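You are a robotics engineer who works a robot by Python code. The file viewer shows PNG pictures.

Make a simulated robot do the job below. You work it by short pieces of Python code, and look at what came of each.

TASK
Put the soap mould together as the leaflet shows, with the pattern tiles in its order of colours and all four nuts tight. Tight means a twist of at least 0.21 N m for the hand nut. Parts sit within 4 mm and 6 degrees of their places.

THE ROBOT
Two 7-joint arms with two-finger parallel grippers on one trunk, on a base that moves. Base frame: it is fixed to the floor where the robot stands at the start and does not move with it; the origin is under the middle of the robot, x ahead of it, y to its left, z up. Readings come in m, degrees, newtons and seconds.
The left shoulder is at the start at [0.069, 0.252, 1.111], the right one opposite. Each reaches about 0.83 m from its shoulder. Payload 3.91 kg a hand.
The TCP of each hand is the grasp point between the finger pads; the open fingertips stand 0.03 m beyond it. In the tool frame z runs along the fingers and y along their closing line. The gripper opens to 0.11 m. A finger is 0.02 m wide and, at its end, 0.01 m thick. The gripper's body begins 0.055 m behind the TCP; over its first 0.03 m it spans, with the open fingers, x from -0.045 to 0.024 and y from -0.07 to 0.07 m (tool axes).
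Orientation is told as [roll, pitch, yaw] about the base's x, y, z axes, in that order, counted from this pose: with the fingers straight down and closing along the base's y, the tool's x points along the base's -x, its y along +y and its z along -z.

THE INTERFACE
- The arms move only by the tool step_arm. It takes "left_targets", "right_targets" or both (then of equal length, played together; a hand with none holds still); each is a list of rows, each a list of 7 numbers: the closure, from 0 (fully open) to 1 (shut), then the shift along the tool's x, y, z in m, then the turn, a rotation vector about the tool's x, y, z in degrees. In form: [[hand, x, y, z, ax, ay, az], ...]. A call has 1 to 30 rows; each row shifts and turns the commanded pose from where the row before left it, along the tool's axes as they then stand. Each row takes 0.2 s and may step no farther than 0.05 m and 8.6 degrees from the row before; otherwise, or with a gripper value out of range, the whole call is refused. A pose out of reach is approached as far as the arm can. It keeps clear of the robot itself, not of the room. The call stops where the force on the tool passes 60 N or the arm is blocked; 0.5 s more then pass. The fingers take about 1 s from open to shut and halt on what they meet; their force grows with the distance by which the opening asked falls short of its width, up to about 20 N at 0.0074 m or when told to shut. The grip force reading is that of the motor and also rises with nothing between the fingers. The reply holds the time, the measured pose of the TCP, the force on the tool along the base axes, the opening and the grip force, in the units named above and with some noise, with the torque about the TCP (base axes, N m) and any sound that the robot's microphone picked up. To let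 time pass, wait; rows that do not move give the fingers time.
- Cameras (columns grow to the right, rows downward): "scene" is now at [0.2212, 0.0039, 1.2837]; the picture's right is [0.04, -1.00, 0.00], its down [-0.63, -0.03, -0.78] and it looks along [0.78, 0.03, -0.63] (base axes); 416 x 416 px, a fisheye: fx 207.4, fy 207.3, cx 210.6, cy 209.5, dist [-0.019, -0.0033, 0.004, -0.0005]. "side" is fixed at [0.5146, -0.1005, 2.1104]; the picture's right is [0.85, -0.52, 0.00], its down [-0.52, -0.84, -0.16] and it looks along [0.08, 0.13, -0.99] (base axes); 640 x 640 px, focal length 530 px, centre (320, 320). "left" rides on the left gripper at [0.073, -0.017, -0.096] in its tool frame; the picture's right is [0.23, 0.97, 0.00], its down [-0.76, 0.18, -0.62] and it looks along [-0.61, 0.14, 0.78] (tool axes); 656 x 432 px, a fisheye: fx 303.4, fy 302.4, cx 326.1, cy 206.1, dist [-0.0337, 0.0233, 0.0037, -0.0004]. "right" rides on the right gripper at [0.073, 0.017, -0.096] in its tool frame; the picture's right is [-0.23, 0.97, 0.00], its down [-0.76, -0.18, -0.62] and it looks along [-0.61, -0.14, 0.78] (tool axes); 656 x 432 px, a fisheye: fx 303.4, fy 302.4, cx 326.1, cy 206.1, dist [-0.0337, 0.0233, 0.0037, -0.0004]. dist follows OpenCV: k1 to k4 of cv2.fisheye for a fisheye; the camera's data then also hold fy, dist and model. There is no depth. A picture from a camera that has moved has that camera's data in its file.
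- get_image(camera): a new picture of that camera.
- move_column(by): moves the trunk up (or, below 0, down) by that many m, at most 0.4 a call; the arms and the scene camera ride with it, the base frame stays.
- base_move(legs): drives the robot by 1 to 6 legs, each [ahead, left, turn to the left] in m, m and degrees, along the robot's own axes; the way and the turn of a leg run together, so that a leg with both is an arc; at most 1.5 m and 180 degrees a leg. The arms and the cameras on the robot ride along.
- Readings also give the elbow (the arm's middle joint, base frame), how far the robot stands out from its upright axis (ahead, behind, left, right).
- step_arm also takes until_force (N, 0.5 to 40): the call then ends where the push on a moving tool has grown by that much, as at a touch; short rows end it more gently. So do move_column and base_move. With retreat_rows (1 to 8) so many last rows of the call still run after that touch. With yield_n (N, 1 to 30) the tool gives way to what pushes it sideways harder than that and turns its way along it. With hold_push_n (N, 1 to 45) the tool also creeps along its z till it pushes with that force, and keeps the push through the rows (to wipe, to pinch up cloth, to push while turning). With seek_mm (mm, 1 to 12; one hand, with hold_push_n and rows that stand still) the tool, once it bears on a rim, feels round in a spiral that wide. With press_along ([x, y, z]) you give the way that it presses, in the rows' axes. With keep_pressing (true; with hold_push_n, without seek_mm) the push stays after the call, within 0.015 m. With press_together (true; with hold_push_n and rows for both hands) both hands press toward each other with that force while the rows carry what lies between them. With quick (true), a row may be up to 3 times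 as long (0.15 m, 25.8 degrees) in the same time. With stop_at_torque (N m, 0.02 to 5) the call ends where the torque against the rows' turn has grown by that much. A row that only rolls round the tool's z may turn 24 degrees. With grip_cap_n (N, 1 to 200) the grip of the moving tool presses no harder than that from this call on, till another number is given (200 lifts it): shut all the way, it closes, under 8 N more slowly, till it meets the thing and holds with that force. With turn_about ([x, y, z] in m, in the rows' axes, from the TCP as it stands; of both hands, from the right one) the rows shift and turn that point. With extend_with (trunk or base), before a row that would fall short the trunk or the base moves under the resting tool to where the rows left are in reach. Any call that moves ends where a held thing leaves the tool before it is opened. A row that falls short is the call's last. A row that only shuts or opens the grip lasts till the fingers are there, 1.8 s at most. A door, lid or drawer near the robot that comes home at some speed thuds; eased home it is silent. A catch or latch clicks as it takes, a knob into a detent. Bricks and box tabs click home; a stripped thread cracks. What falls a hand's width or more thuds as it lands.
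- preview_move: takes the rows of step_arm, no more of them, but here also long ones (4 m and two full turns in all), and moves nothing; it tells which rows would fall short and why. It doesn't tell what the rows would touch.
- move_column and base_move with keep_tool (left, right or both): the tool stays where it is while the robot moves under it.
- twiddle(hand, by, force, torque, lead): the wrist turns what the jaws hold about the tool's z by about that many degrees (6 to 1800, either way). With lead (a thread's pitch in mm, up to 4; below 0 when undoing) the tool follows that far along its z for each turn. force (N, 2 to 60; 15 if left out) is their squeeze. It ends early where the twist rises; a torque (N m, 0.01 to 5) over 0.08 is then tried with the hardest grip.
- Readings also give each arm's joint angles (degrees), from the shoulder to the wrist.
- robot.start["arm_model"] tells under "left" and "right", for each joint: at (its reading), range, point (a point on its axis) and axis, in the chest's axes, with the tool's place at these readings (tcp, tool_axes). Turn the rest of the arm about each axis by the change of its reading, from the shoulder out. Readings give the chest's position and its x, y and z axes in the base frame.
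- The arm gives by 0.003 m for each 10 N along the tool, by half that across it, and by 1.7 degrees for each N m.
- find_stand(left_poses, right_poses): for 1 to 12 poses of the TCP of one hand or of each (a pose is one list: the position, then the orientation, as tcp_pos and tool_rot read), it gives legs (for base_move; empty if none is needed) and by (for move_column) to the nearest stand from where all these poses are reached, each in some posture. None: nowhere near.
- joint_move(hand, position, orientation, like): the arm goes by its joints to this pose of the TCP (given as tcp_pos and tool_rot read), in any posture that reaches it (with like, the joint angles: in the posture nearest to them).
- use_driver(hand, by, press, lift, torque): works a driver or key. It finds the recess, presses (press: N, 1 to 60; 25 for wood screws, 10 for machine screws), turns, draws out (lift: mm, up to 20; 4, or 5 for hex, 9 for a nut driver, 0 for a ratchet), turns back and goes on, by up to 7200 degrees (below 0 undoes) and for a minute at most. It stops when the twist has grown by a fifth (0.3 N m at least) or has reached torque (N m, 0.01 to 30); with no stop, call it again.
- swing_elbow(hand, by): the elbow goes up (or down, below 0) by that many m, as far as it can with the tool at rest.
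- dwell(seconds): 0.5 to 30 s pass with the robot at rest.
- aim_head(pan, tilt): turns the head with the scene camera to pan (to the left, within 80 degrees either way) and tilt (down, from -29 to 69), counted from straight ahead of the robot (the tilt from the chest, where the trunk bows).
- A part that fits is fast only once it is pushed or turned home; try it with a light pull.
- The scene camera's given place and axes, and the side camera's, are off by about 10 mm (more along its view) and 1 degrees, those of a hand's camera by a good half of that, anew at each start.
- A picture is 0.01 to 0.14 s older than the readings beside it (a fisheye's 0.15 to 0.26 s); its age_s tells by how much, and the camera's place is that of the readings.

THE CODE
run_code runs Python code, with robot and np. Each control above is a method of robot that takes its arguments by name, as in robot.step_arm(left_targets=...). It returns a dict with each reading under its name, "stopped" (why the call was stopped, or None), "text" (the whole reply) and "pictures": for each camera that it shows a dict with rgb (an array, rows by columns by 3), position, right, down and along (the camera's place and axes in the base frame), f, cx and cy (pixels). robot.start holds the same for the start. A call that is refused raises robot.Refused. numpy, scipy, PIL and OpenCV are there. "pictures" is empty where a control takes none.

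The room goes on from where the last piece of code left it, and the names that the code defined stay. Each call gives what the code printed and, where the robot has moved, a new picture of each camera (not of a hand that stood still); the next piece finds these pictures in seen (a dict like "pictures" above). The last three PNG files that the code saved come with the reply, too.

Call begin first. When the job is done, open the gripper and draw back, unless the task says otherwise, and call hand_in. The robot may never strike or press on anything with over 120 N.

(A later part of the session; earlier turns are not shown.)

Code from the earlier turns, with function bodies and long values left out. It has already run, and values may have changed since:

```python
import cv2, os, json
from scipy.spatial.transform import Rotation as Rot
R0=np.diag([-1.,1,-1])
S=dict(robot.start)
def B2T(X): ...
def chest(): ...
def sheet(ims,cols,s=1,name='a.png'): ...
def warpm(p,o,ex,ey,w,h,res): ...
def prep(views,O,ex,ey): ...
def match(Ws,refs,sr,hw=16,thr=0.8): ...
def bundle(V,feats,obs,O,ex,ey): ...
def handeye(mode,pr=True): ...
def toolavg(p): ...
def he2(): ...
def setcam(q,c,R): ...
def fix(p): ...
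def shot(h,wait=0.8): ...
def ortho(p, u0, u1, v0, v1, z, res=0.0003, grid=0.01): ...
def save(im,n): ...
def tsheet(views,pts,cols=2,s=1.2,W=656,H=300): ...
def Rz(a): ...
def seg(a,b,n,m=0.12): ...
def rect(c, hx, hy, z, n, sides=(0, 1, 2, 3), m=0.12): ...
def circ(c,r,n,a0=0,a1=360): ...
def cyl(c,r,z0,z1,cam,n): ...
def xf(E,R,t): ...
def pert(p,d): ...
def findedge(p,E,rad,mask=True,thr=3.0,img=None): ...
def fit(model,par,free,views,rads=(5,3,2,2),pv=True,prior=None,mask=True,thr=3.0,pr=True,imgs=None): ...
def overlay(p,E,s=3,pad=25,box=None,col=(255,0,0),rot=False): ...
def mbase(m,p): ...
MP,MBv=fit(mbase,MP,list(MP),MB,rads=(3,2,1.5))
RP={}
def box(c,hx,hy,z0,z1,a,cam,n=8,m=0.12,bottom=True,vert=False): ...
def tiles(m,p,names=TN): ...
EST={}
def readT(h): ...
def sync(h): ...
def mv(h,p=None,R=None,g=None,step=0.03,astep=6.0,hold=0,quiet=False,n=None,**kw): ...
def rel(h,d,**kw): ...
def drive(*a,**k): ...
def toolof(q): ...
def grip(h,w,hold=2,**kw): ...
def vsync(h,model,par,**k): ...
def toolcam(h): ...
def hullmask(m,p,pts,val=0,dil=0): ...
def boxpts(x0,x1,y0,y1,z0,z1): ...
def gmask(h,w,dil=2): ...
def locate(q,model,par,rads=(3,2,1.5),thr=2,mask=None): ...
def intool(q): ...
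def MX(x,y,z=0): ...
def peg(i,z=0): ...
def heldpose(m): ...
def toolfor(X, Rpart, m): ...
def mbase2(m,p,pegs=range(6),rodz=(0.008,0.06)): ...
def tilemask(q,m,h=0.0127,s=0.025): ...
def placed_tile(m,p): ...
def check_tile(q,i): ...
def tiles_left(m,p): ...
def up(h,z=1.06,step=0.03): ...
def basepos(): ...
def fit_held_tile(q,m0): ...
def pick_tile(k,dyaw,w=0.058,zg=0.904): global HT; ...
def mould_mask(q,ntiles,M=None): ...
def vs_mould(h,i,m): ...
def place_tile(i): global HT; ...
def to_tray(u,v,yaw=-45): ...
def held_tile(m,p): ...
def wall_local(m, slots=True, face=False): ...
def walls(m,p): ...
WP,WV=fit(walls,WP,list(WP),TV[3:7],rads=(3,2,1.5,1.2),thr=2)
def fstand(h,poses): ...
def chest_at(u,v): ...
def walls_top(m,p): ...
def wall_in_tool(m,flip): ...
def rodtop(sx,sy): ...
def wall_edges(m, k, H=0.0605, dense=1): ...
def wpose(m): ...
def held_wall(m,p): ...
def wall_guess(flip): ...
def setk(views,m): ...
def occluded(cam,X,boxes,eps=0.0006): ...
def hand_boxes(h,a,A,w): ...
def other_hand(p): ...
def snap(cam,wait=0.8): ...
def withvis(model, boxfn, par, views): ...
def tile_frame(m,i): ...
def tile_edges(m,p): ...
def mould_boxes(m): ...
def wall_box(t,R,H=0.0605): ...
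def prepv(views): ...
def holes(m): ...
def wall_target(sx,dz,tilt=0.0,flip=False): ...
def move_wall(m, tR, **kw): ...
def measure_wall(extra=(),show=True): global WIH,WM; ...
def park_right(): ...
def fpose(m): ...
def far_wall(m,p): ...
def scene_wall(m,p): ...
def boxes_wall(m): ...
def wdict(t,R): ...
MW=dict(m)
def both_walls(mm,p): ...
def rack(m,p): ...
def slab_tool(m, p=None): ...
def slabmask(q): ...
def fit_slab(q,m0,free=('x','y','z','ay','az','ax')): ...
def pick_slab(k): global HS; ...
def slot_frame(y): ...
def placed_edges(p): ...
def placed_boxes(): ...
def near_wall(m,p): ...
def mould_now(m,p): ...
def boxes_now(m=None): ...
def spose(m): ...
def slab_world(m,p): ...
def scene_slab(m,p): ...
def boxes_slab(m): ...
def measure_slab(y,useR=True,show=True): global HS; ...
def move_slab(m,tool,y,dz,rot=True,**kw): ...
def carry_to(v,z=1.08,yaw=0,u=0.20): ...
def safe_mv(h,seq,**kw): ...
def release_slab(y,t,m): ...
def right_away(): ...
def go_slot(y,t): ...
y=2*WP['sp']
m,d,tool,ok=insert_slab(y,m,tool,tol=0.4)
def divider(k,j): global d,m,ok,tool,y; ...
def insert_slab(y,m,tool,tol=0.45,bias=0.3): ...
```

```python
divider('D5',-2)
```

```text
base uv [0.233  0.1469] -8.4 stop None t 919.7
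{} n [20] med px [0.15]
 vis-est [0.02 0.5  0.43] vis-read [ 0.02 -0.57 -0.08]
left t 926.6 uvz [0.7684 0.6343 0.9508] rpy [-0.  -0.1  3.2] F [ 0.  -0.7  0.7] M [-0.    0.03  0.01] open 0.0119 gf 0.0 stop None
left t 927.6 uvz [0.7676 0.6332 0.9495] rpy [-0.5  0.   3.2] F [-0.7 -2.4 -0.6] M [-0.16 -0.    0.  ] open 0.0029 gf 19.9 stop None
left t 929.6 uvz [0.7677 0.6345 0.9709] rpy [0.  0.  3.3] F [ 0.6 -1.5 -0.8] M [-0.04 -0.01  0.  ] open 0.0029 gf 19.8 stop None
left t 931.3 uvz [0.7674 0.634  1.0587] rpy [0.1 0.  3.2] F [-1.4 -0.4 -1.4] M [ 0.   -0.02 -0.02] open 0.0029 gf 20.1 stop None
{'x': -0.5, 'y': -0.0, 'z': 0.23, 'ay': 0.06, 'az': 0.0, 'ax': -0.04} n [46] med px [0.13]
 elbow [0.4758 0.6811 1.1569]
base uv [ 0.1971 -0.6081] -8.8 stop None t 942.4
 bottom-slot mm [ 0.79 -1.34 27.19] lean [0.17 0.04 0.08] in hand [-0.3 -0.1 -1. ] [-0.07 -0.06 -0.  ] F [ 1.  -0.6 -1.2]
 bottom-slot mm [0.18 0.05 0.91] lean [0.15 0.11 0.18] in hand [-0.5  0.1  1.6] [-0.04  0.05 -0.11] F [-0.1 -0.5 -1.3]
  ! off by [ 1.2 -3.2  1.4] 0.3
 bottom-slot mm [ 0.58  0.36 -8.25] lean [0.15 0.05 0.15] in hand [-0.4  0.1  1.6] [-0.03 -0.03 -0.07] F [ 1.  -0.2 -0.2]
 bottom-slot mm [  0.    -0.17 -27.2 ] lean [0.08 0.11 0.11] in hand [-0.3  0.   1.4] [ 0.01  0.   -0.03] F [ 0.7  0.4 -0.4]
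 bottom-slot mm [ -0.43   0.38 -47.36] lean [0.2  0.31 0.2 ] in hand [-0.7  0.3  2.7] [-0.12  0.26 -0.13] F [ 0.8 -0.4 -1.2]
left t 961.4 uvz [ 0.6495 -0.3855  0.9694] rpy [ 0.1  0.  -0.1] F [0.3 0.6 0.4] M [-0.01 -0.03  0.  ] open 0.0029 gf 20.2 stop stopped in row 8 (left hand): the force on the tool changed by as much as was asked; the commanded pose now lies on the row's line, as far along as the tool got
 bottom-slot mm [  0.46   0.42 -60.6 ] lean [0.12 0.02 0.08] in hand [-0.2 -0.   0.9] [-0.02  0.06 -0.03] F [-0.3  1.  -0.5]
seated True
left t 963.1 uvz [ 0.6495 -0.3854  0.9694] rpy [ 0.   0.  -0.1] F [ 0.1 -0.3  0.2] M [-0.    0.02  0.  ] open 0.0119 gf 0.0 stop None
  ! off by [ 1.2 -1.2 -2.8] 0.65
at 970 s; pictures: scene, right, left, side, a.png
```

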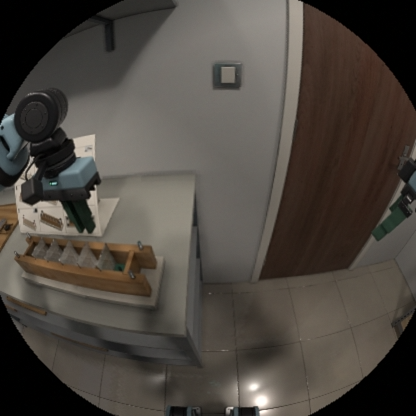

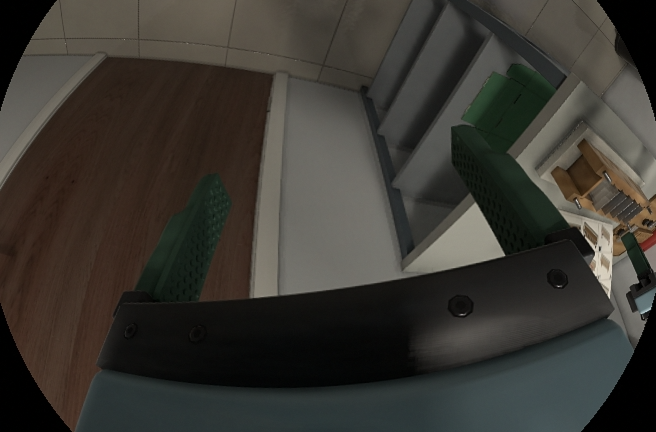

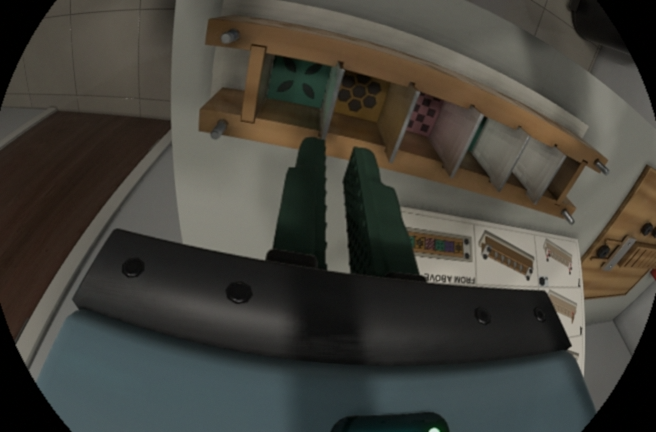

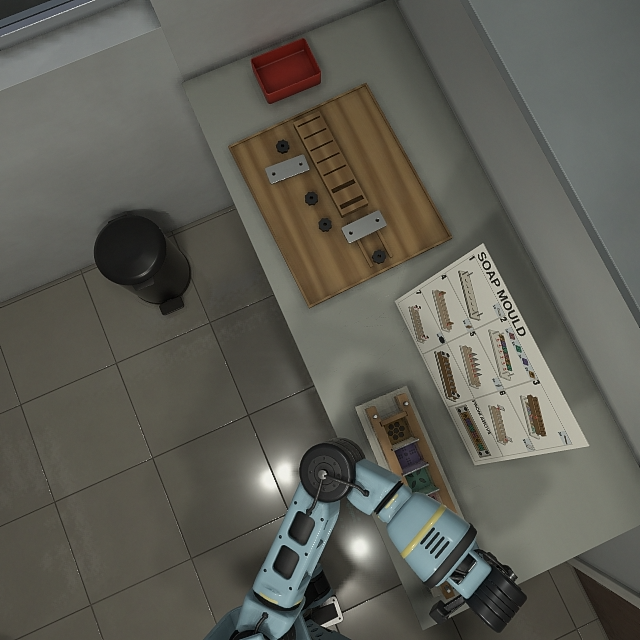

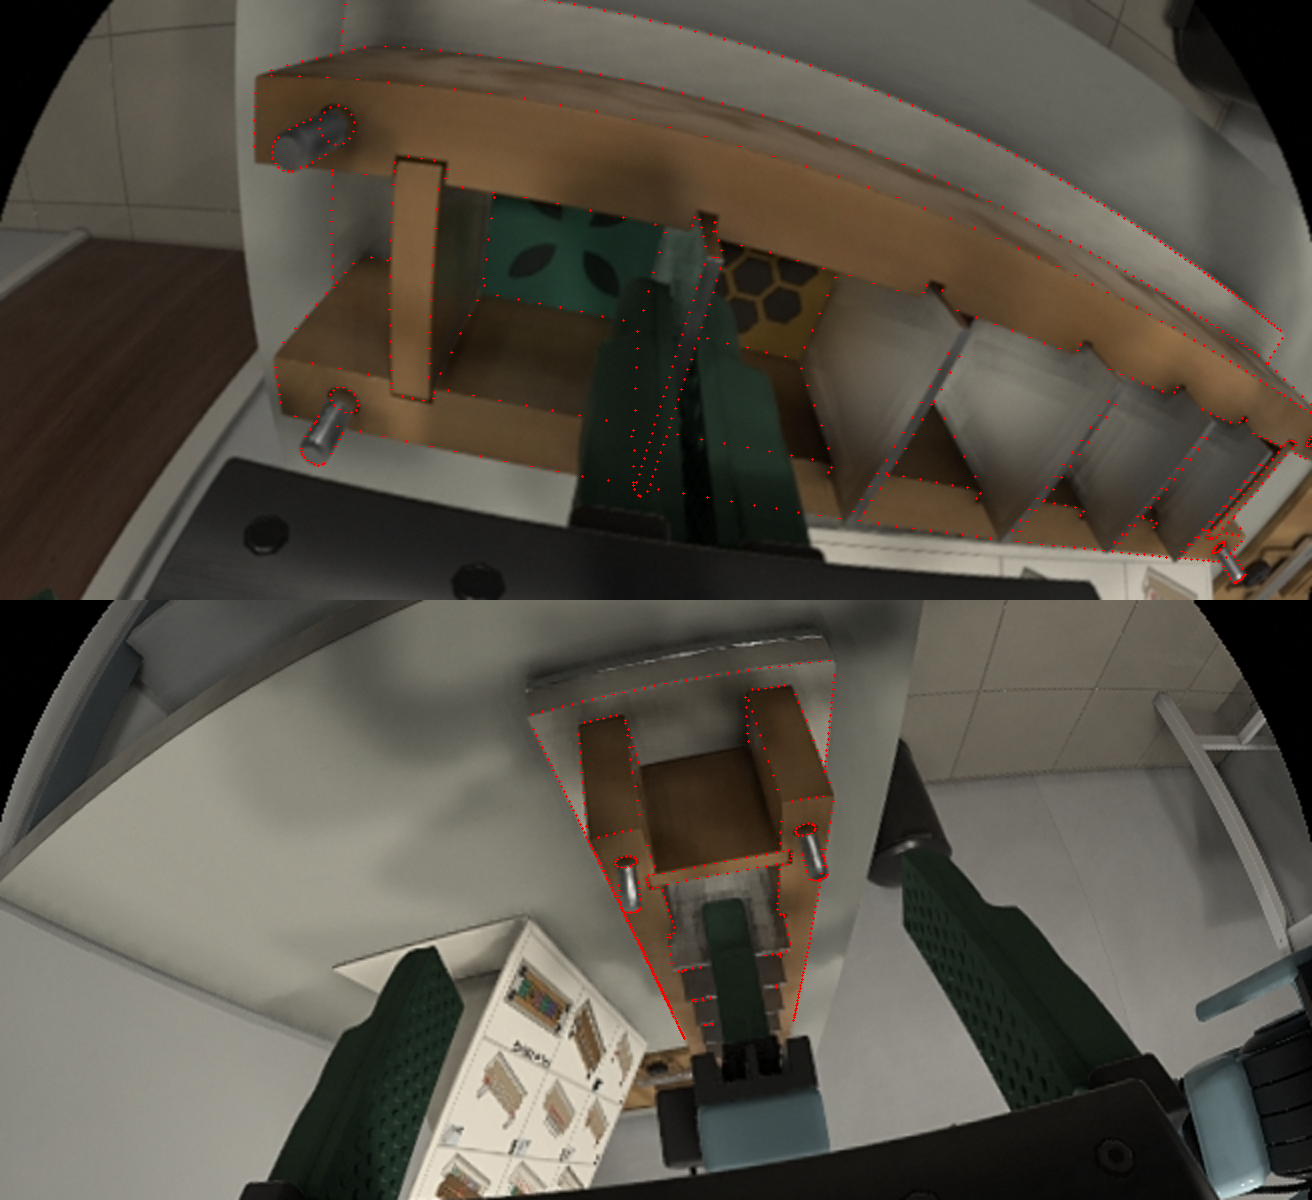

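```python
to_tray(0.22,0.13,0)
PV=[]
for p,rp in (([0.80,0.33,1.0],[0,0,0]),([0.73,0.27,0.98],[0,-20,0]),([0.78,0.36,0.98],[0,-15,-70]),([0.70,0.42,0.99],[0,0,0]),([0.69,0.55,0.99],[0,0,0]),([0.66,0.60,0.975],[0,-20,-70])):
    if safe_mv('left',[(p,rp)]): PV.append(shot('left'))
PP=dict(Lp=0.104,Wp=0.044,hp=0.036,hr=0.0045,tp=0.006)
for k,(a,b_) in dict(A=('PA_h1','PA_h2'),B=('PB_h1','PB_h2')).items():
    a,b_=RP[a],RP[b_];c=(a+b_)/2;PP['u'+k],PP['v'+k],PP['z'+k]=c[0],c[1]-0.0006,c[2];PP['a'+k]=np.degrees(np.arctan2(b_[1]-a[1],b_[0]-a[0]))
def plate_local(m,k=None):
    L,W=m['Lp']/2,m['Wp']/2
    E=[rect([0,0],L,W,0,(8,18),m=0.13)]+[circ([s*m['hp'],0,0],m['hr'],14) for s in(-1,1)]
    if k is not None:
        vis=[i for i,s in enumerate((-k[0]-L,k[1]-W,k[0]-L,-k[1]-W)) if s>0.35*k[2]]
        if vis:E.append(rect([0,0],L,W,-m['tp'],(8,18),sides=vis,m=0.13))
    return np.vstack(E)
PLEFT=['A','B'];PP0=dict(PP)
def plates(m,p):
    return np.vstack([xf(plate_local(m,Rz(PP0['a'+k]).T@(p['p0']-[PP0['u'+k],PP0['v'+k],PP0['z'+k]])),Rz(m['a'+k]),np.array([m['u'+k],m['v'+k],m['z'+k]])) for k in PLEFT])
masks=prepv(PV)
PP,PVv=fit(plates,PP,list(PP),PV,rads=(4,3,2,1.2),mask=masks,thr=2)
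sheet([overlay(p,plates(PP,p),s=1.2,box=(0,0,656,300)) for p in PVv],2,1,'a.png')
```

```text
base uv [0.2183 0.1267] -8.7 stop None t 978.7
{'Lp': 103.83, 'Wp': 44.11, 'hp': 36.01, 'hr': 4.34, 'tp': 7.57, 'uA': 785.39, 'vA': 329.86, 'zA': 884.05, 'aA': 3.27, 'uB': 672.59, 'vB': 543.6, 'zB': 875.96, 'aB': -1.86} n [131, 112, 91, 179, 182, 73] med px [0.16, 0.2, 0.12, 0.14, 0.13, 0.12]
 view shifts mm [[-0.5, 0.1, 0.2], [0.2, -0.2, -0.3], [-0.3, -0.0, -0.2], [0.1, -0.1, -0.1], [0.5, 0.4, 0.5], [-0.1, -0.1, -0.1]]
at 996 s; pictures: scene, right, left, side, a.png
```

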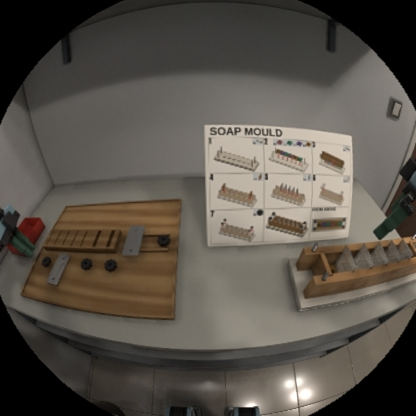

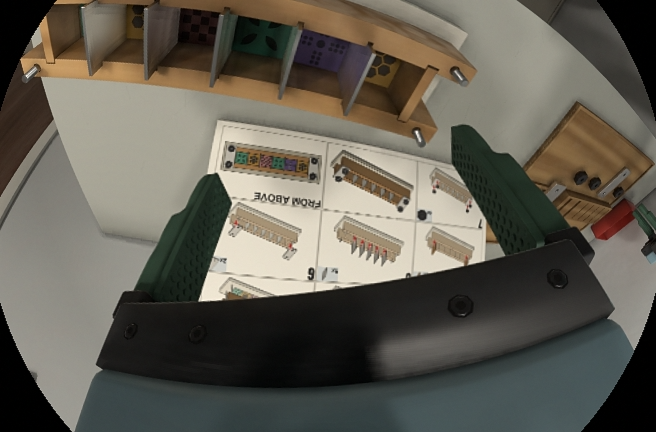

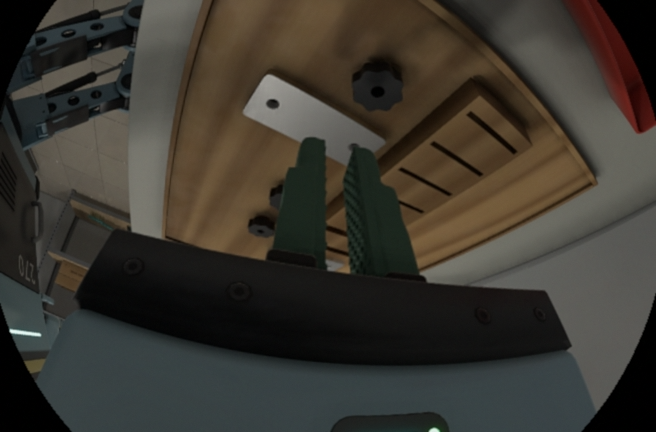

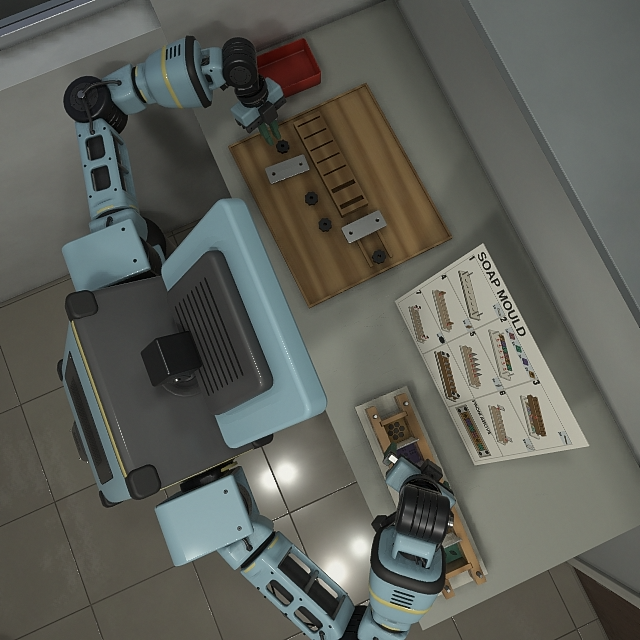

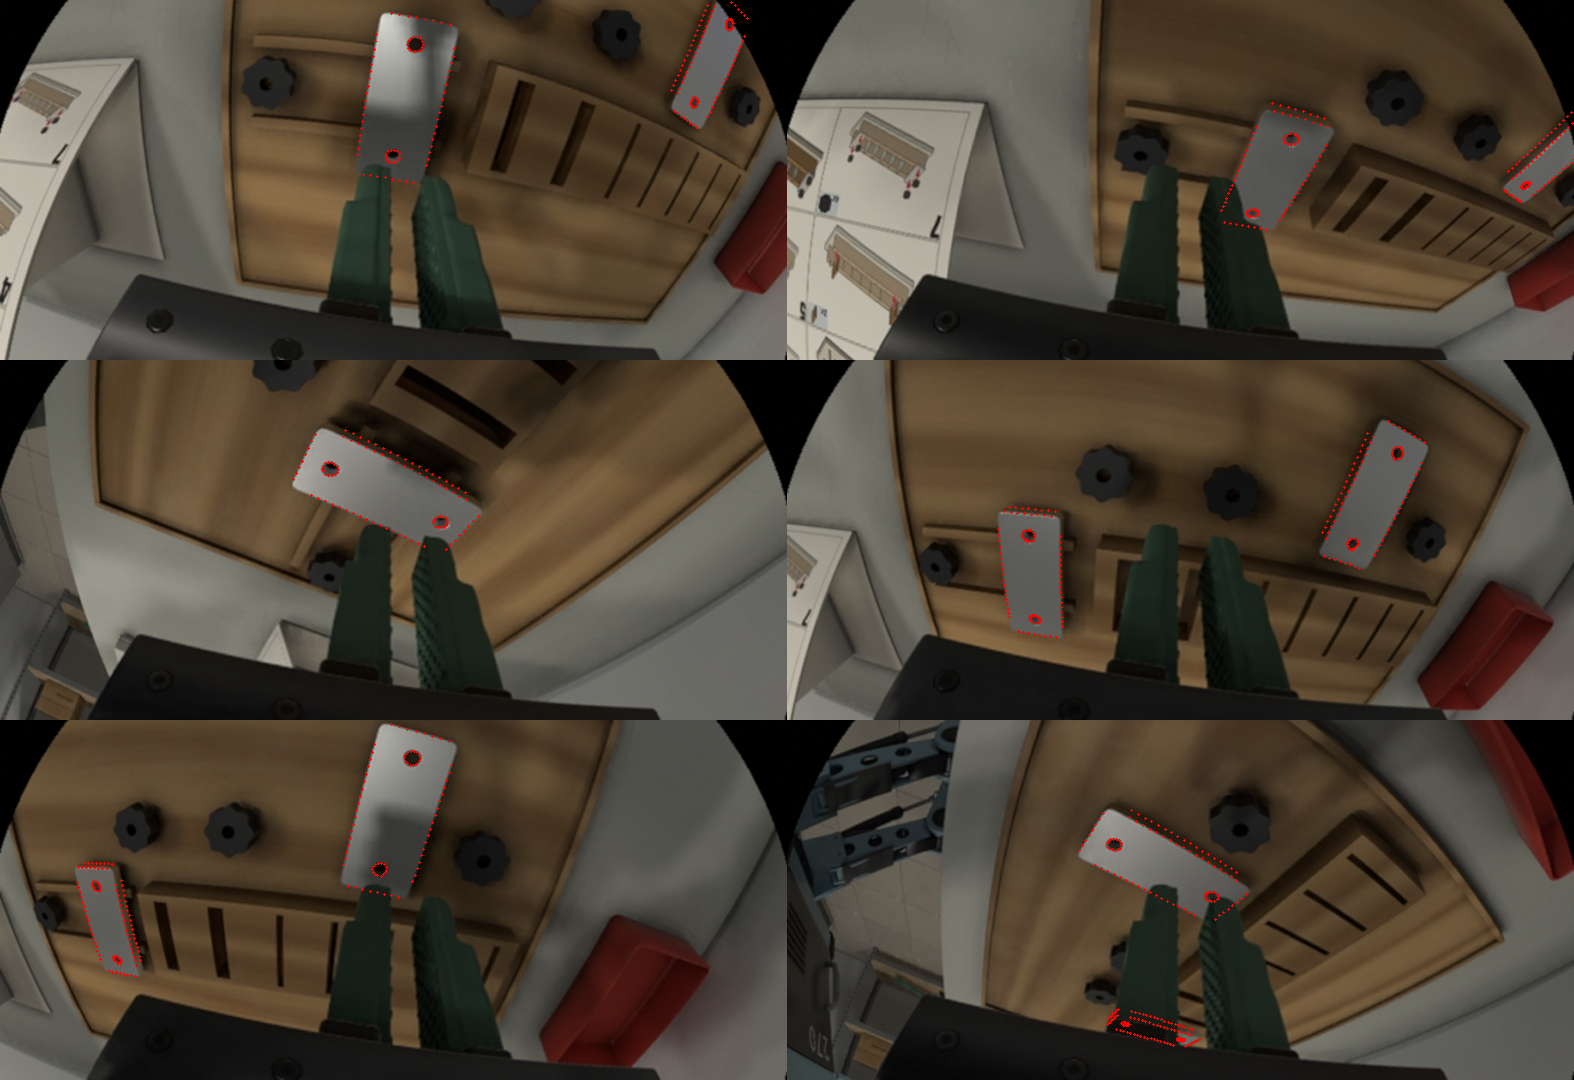

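```python
PL={k:PP[k] for k in('Lp','Wp','hp','hr','tp')}
def held_plate(m,p=None):
    E=plate_local(PL,np.array([0.068,-0.02,0.12])*[1,1,1]);E=E*[1,1,-1,1,1,-1]
    return xf(E,*heldpose(m)[::-1])
def pick_plate(k,dz):
    global HP
    c=np.array([PP['u'+k],PP['v'+k],0]);yaw=PP['a'+k];zg=PP['z'+k]+0.03-dz
    mv('left',c+[0,0,1.0],[0,0,yaw],g=1-0.0505/0.11,astep=8,quiet=True)
    mv('left',c+[0,0,zg+0.022],step=0.02,quiet=True,hold=2)
    q=shot('left');a,A,v=locate(q,plates,PP,rads=(4,2,1.5));print(' vis-est',np.round((a-EST['left'][0])*1000,2),'vis-read',np.round((a-q['tp'])*1000,2));EST['left']=(a,A)
    save(overlay(v,plates(PP,v),s=1.5,box=(0,0,656,300)),'a.png')
    assert np.linalg.norm(a[:2]-c[:2])<0.004
    mv('left',c+[0,0,zg+0.012],[0,0,yaw],quiet=True)
    r=mv('left',c+[0,0,zg],step=0.002,until_force=3)
    if r['stopped']: 
        assert readT('left')[0][2]<zg+0.002
        rel('left',[0,0,0.0007],quiet=True)
    r=grip('left',0);assert abs(r['left_opening']-0.0437)<0.0015
    rel('left',[0,0,0.03],step=0.005,hold=3)
    PLEFT.remove(k)
    q=shot('left');HP=dict(x=0,y=0,z=0.03-dz,ax=0,ay=0,az=0)
    HP,_=fit(held_plate,HP,list(HP),[intool(q)],pv=False,mask=gmask('left',q['open']),thr=1.5,prior=dict(ax=0.5,ay=0.7))
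    save(overlay(intool(q),held_plate(HP),s=3),'b.png')
mv('left',[0.68,0.50,1.02],[0,0,-30],astep=8,quiet=True)
pick_plate('A',0.0062)
```

```text
{} n [122] med px [0.23]
 vis-est [-1.29 -0.51 -1.94] vis-read [ 0.04  0.15 -0.39]
left t 1003.4 uvz [0.7874 0.3293 0.909 ] rpy [0.1 0.  3.4] F [-0.3  0.1 -0.2] M [-0.03 -0.01 -0.02] open 0.0507 gf 0.1 stop None
left t 1004.4 uvz [0.7874 0.3298 0.9092] rpy [-0.1  0.   3. ] F [ 1.  -0.1  2.6] M [-0.04  0.   -0.01] open 0.0433 gf 20.5 stop None
left t 1006.3 uvz [0.7856 0.3305 0.9381] rpy [0. 0. 3.] F [-0.7 -0.7  0.4] M [0.   0.   0.03] open 0.0433 gf 20.2 stop None
{'x': 0.43, 'y': 0.14, 'z': 25.09, 'ax': -0.04, 'ay': -0.33, 'az': -0.11} n [61] med px [0.19]
at 1007 s; pictures: scene, left, side, a.png, b.png
```

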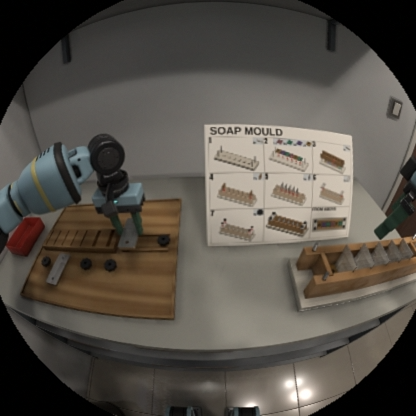

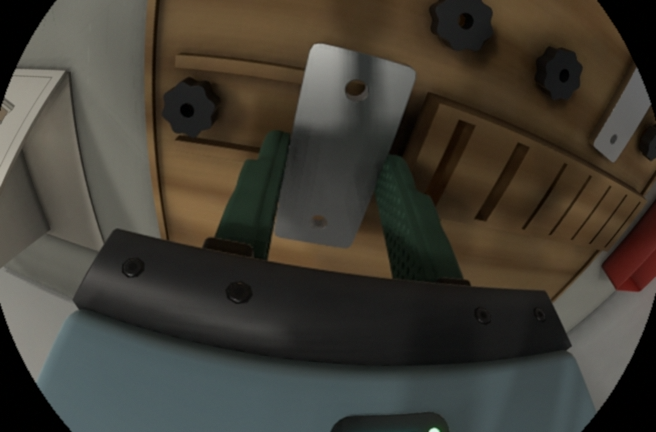

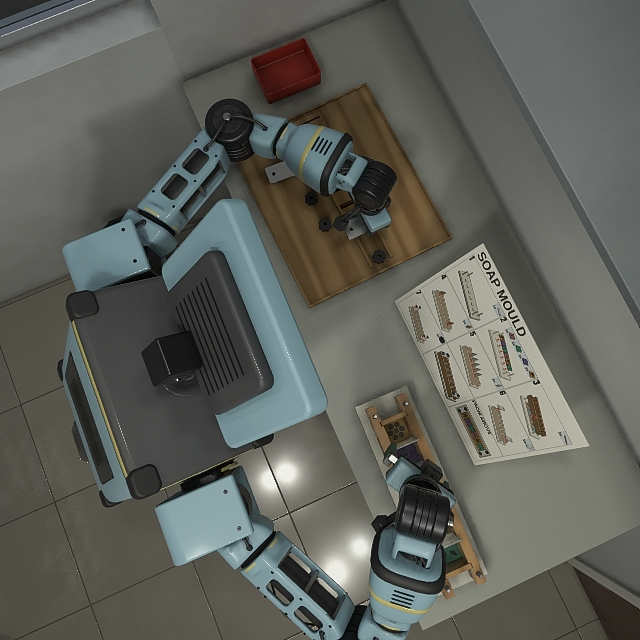

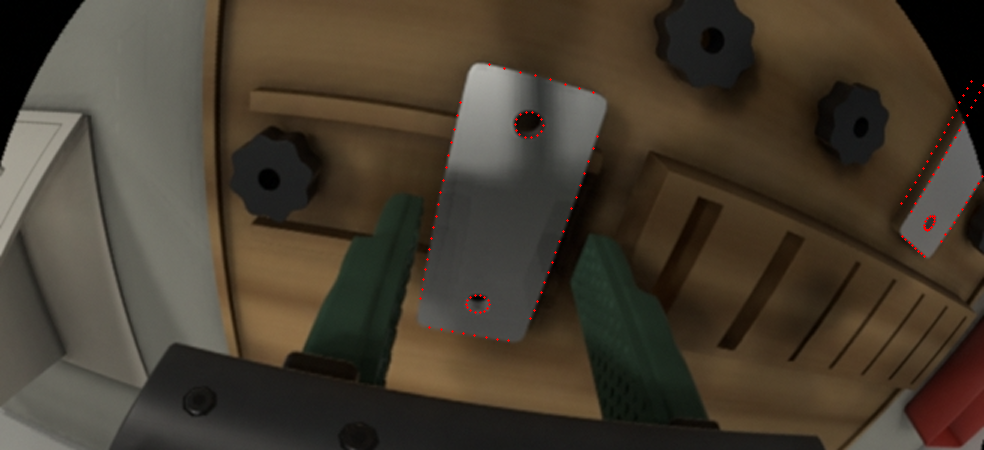

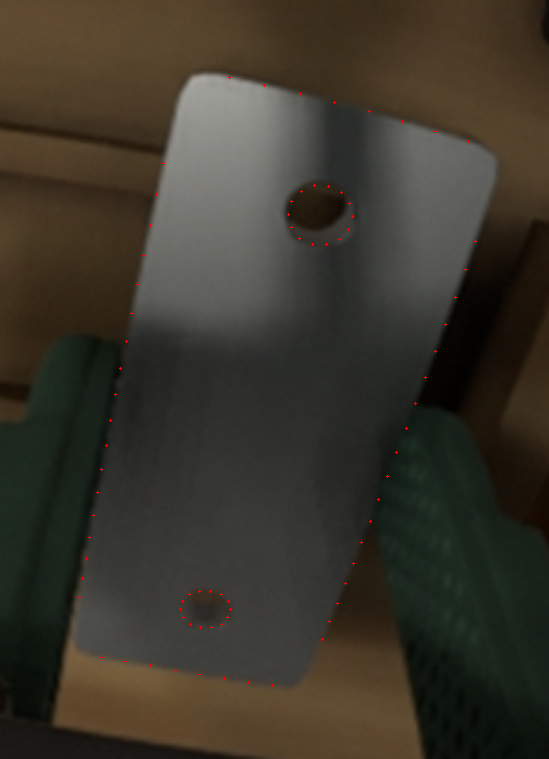

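```python
PL['hr']=0.0046
PLATES=[]
def ppose(m): return np.array([m['pu'],m['pv'],m['pz']]),Rot.from_euler('xyz',[m['apx'],m['apy'],m['apz']],degrees=True).as_matrix()
def plate_box(t,R): return (t+R@np.array([0,0,-PL['tp']/2]),R,[PL['Lp']/2,PL['Wp']/2,PL['tp']/2])
def placed_plate_edges(p):
    return [xf(rect([0,0],PL['Lp']/2,PL['Wp']/2,0,(8,18),m=0.13),R,t) for t,R in PLATES]
def mould_now(m,p): return np.vstack([mbase2(MP,p,pegs=[],rodz=None),tile_edges(MW,p),near_wall(MW,p),far_wall(MW,p)]+placed_edges(p)+placed_plate_edges(p))
def boxes_now(m=None): return boxes_wall(MW)+placed_boxes()+[plate_box(*a) for a in PLATES]
def scene_plate(m,p): return np.vstack([mould_now(m,p),xf(plate_local(PL,p['kp']),*ppose(m)[::-1])])
def boxes_plate(m): return boxes_now()+[plate_box(*ppose(m))]
PFREE=['pu','pv','pz','apx','apy','apz']
def measure_plate(sy,show=True,m0=None):
    Lq=shot('left');views=[Lq,shot('right',0)];masks=prepv(views)
    t,Rh=heldpose(HP);t=Lq['tp']+Lq['tR']@t;e=Rot.from_matrix(Lq['tR']@Rh@R0).as_euler('xyz',degrees=True)
    m=dict(pu=t[0],pv=t[1],pz=t[2],apx=e[0],apy=e[1],apz=e[2]) if m0 is None else dict(m0)
    for p in views: p['kp']=ppose(m)[1].T@(p['position']-ppose(m)[0])
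    mod=withvis(scene_plate,boxes_plate,m,views)
    m,vv=fit(mod,m,PFREE,views,rads=(3,2,1.5),mask=masks,thr=1.5,pr=False,prior=dict(pu=1,pv=1,pz=1,apx=0.4,apy=1,apz=0.3))
    a,A=toolof(vv[0]);t,R=ppose(m)
    h=np.array([Rz(MP['a']).T@(t+R@np.array([sx*PL['hp'],0,-PL['tp']])-rodtop(sx,sy))*1000 for sx in(-1,1)])
    print(' hole-rod near',np.round(h[0],2),'far',np.round(h[1],2),'lean',np.round([m['apx'],m['apy'],m['apz']-MP['a']],2),'in hand',np.round(A.T@(t-a)*1000,1),'F',np.round(B2T(S['left_contact_force']),1))
    if show: sheet([overlay(p,mod(m,p),s=2,box=(0,0,656,300)) for p in vv],1,1,'a.png')
    return m,h,(a,A)
def move_plate(m,tool,sy,dz,rot=True,**kw):
    t,R=ppose(m);dR=Rz(MP['a'])@R.T if rot else np.eye(3)
    bot=t+R@np.array([0,0,-PL['tp']]);a0=tool[0];a1=MX(0,sy*MP['ry'],MP['rh']+dz)+dR@(a0-bot)
    if 'left' not in EST: sync('left')
    a,A=EST['left'];return mv('left',a+a1-a0,dR@A,**kw)
def go_plate(sy):
    c=MX(0,sy*MP['ry'],MP['rh'])
    sync('left');up('left',1.06,step=0.015);carry_to(c[1]-0.22,z=1.06)
    mv('left',[c[0],c[1],1.06],[0,0,MP['a']],quiet=True,step=0.02);mv('left',c+[0,0,HP['z']+PL['tp']+0.012],step=0.012,quiet=True)
    ok=safe_mv('right',[([0.65,c[1]-0.36,1.09],[0,-25,70]),([0.665,c[1]-0.16,1.04],[0,-35,90])])
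    return measure_plate(sy)
m,h,tool=go_plate(1)
```

```text
base uv [ 0.1984 -0.3062] -8.6 stop None t 1015.4
 hole-rod near [-1.44 -0.79 13.22] far [-1.27 -0.39 12.98] lean [0.23 0.19 0.31] in hand [ 0.6 -0.  24.6] F [-0.3 -0.7 -0.5]
at 1022 s; pictures: scene, right, left, side, a.png
```

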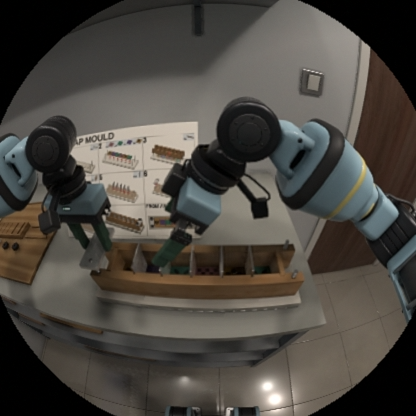

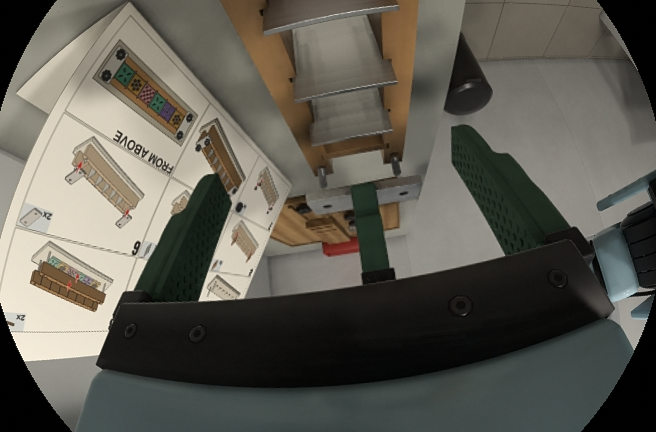

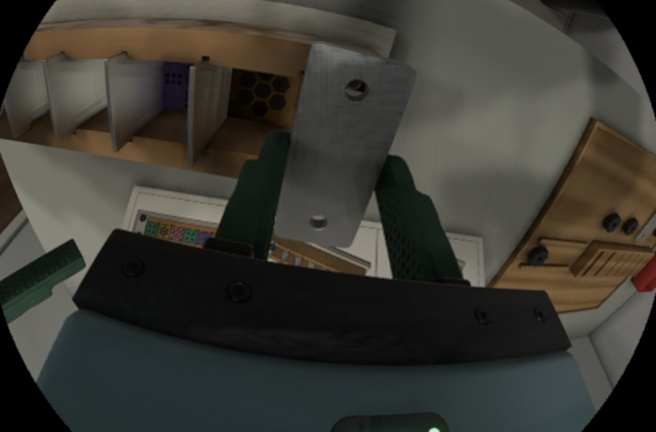

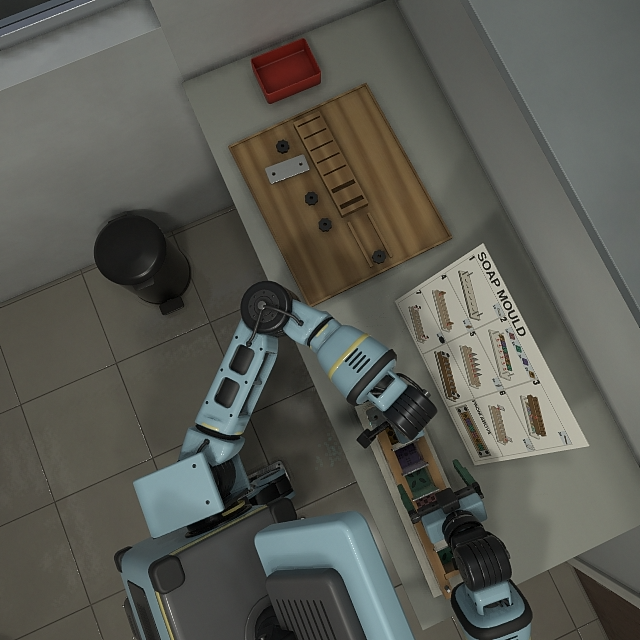

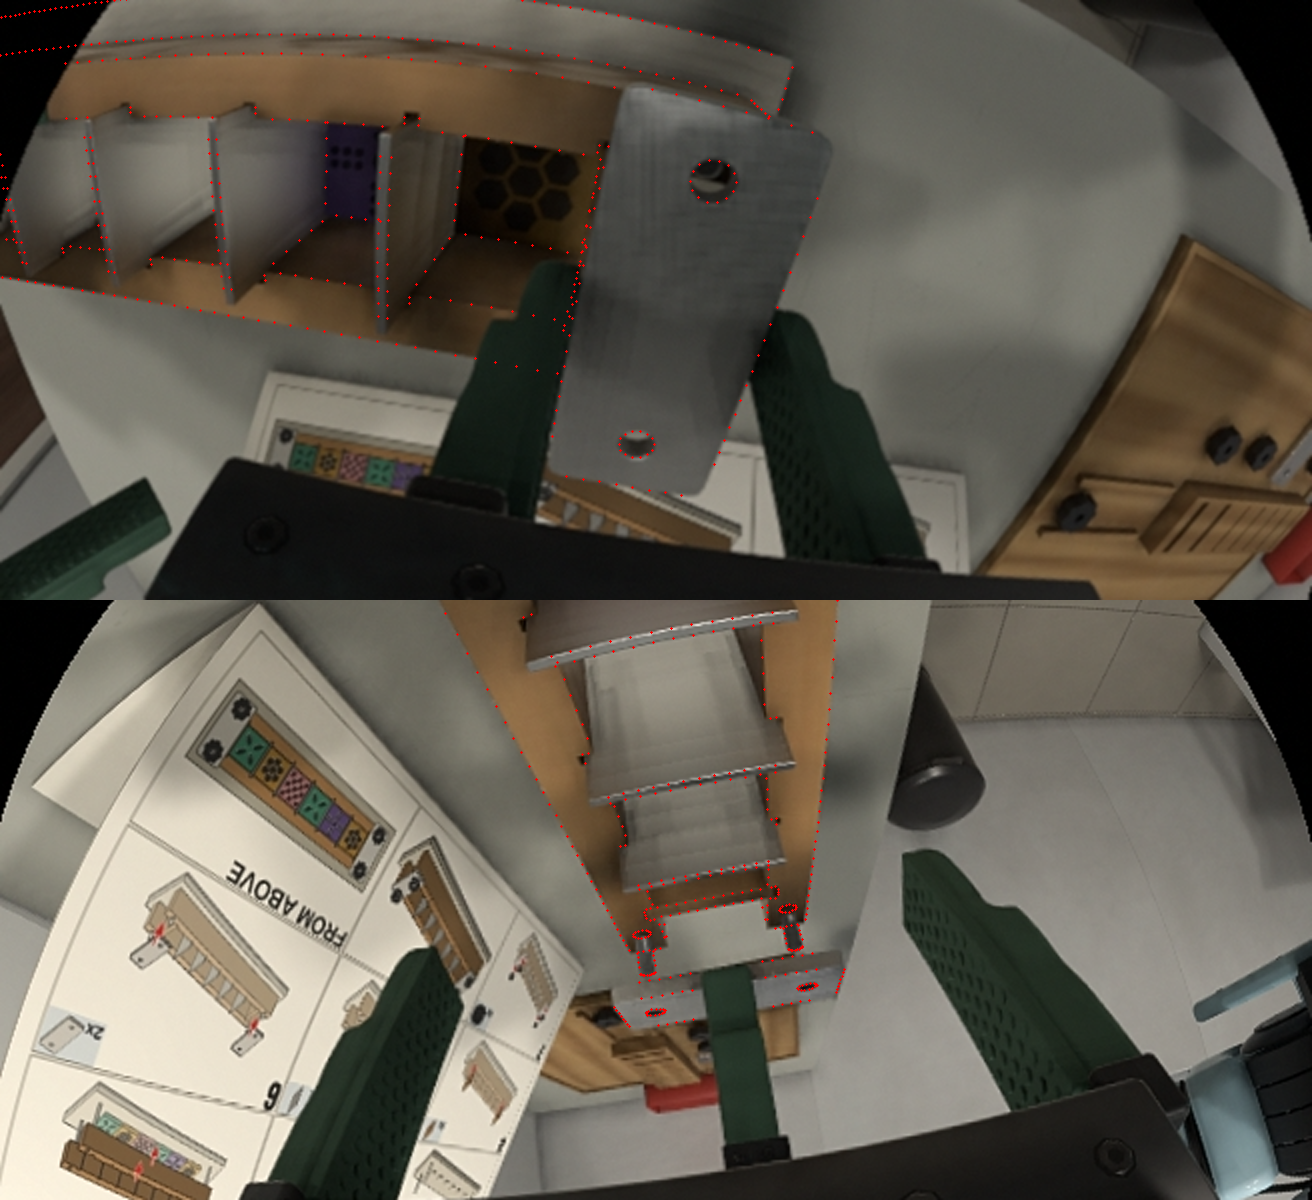

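```python
def insert_plate(sy,m,tool):
    for it in range(5):
        move_plate(m,tool,sy,0.0025,rot=(it==0),step=0.005,quiet=True);m,h,tool=measure_plate(sy)
        if np.abs(h[:,:2]).max()<0.45: break
    r=rel('left',[0,0,-(h[:,2].mean()/1000+0.005)],step=0.001,until_force=2,quiet=True)
    m,h,tool=measure_plate(sy)
    if r['stopped'] or h[:,2].max()>-3: print('not entered');return m,h,tool,False
    for it in range(5):
        dd=-0.6*h[:,:2].mean(0)/1000
        r=rel('left',[dd[0],dd[1],-min(0.009,0.0208+h[:,2].mean()/1000+0.002)],step=0.0015,until_force=3,quiet=True)
        m,h,tool=measure_plate(sy)
        if r['stopped'] or abs(m['apy'])>2: break
    return m,h,tool,h[:,2].max()<-19
m,h,tool,ok=insert_plate(1,m,tool);print(ok)
```

```text
hole-rod near [-0.02  1.05  2.05] far [0.16 0.69 2.53] lean [-0.25 -0.39 -0.28] in hand [ 0.5  0.  24.8] F [ 0.5  0.2 -0.9]
 hole-rod near [-0.07  0.03  2.74] far [ 0.1  -0.34  3.36] lean [-0.21 -0.49 -0.29] in hand [ 0.5 -0.  24.8] F [ 0.  -0.1 -0.1]
 hole-rod near [ 0.67  0.31 -5.31] far [ 0.84 -0.11 -4.8 ] lean [-0.28 -0.4  -0.34] in hand [ 0.5  0.  24.7] F [-0.6 -0.2 -1.2]
 hole-rod near [ -0.25  -0.06 -14.95] far [ -0.08  -0.49 -14.39] lean [-0.16 -0.45 -0.34] in hand [ 0.6 -0.  24.6] F [ 0.   0.4 -1.1]
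left t 1032.1 uvz [ 0.6544 -0.0899  0.9821] rpy [-0.3 -0.2 -1.2] F [-0.1 -0.1  0.4] M [0.   0.04 0.03] open 0.0433 gf 19.4 stop stopped in row 6 (left hand): the force on the tool changed by as much as was asked; the commanded pose now lies on the row's line, as far along as the tool got
 hole-rod near [ -0.5   -0.14 -20.49] far [ -0.33  -0.52 -19.88] lean [-0.2  -0.49 -0.31] in hand [ 0.7  0.  24.6] F [ 0.2  0.3 -0.6]
True
at 1033 s; pictures: scene, left, side, a.png
```

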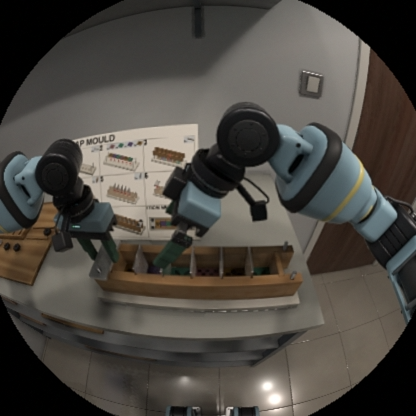

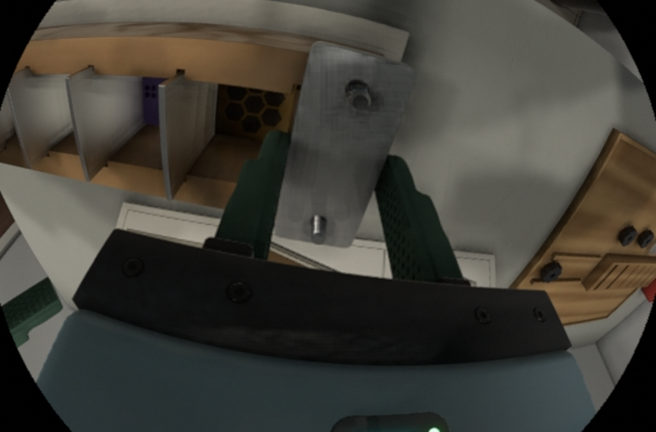

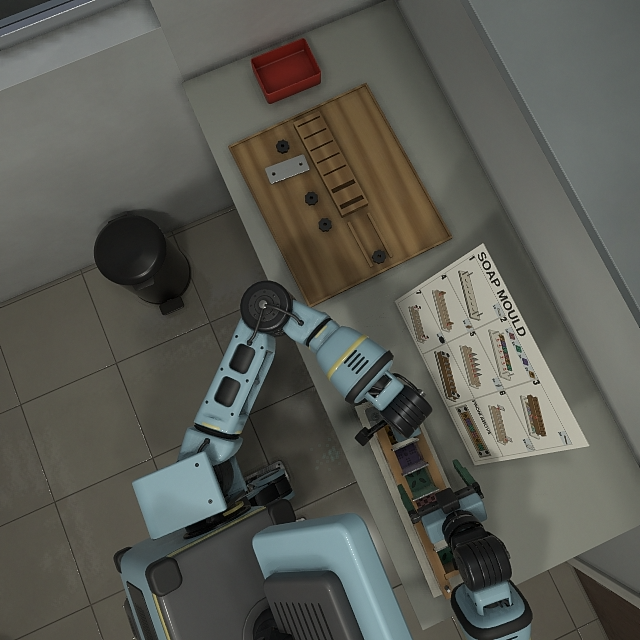

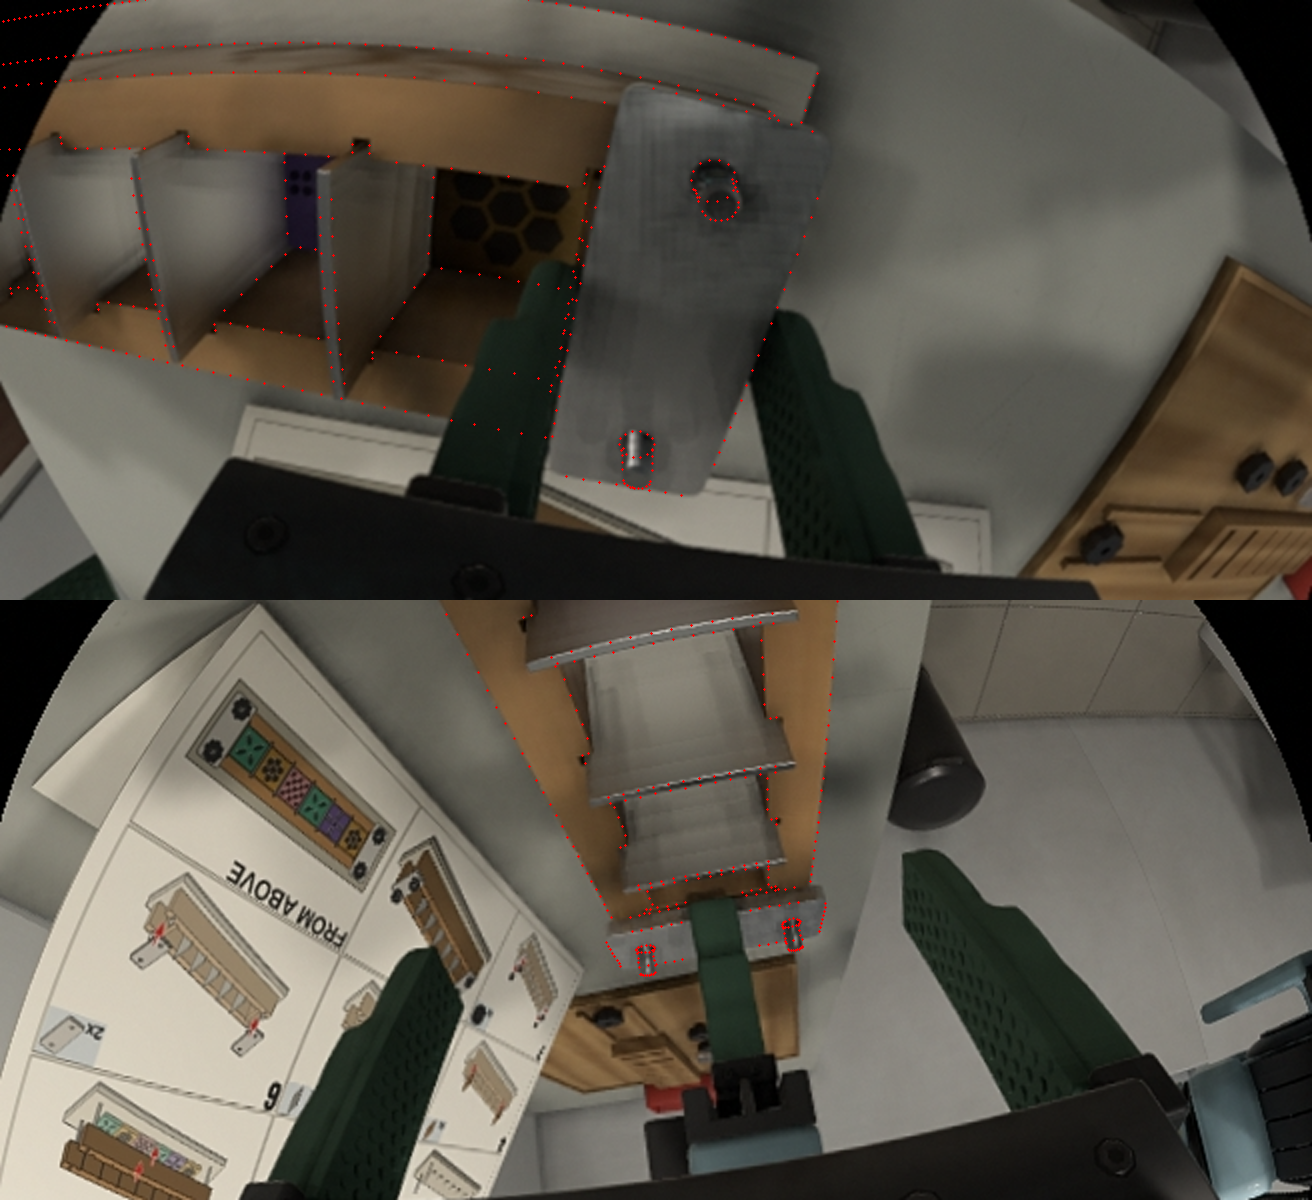

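```python
def release_plate(sy,m):
    grip('left',0.052)
    sync('left');rel('left',[0,0,0.03],step=0.008,quiet=True)
    m,h,tool=measure_plate(sy,m0=m);PLATES.append(ppose(m));up('left',1.07)
release_plate(1,m);os.replace('a.png','c.png');right_away()
to_tray(0.21,0.15,0)
pick_plate('B',0.0056)
```

```text
left t 1033.9 uvz [ 0.6544 -0.0899  0.9821] rpy [-0.3 -0.2 -1.2] F [-0.2  0.7 -0.3] M [-0.01  0.02 -0.02] open 0.0523 gf 0.0 stop None
 hole-rod near [ -0.46  -0.21 -20.55] far [ -0.29  -0.49 -20.3 ] lean [ 0.02 -0.2  -0.23] in hand [ 0.5 -0.2 55.7] F [-0.7  1.  -0.2]
base uv [0.2134 0.1528] -9.2 stop None t 1046.4
{} n [80] med px [0.25]
 vis-est [0.74 1.46 0.05] vis-read [-0.4  -0.72  0.02]
left t 1052.7 uvz [0.6723 0.5434 0.9008] rpy [ 0.  -0.2 -1.8] F [ 0.9 -0.6  0.5] M [-0.    0.01 -0.03] open 0.0505 gf 0.0 stop None
left t 1053.7 uvz [0.6723 0.5432 0.9008] rpy [ 0.  -0.1 -1.8] F [ 0.3 -0.6 -0.2] M [ 0.01 -0.01  0.03] open 0.0431 gf 19.9 stop None
left t 1055.6 uvz [0.6728 0.5441 0.9304] rpy [ 0.  -0.1 -1.8] F [-0.1 -0.  -1.6] M [-0.02 -0.   -0.01] open 0.0431 gf 19.9 stop None
{'x': -0.31, 'y': -0.01, 'z': 23.8, 'ax': -0.11, 'ay': -0.14, 'az': 0.08} n [62] med px [0.2]
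at 1056 s; pictures: scene, right, left, side, c.png, a.png, b.png
```

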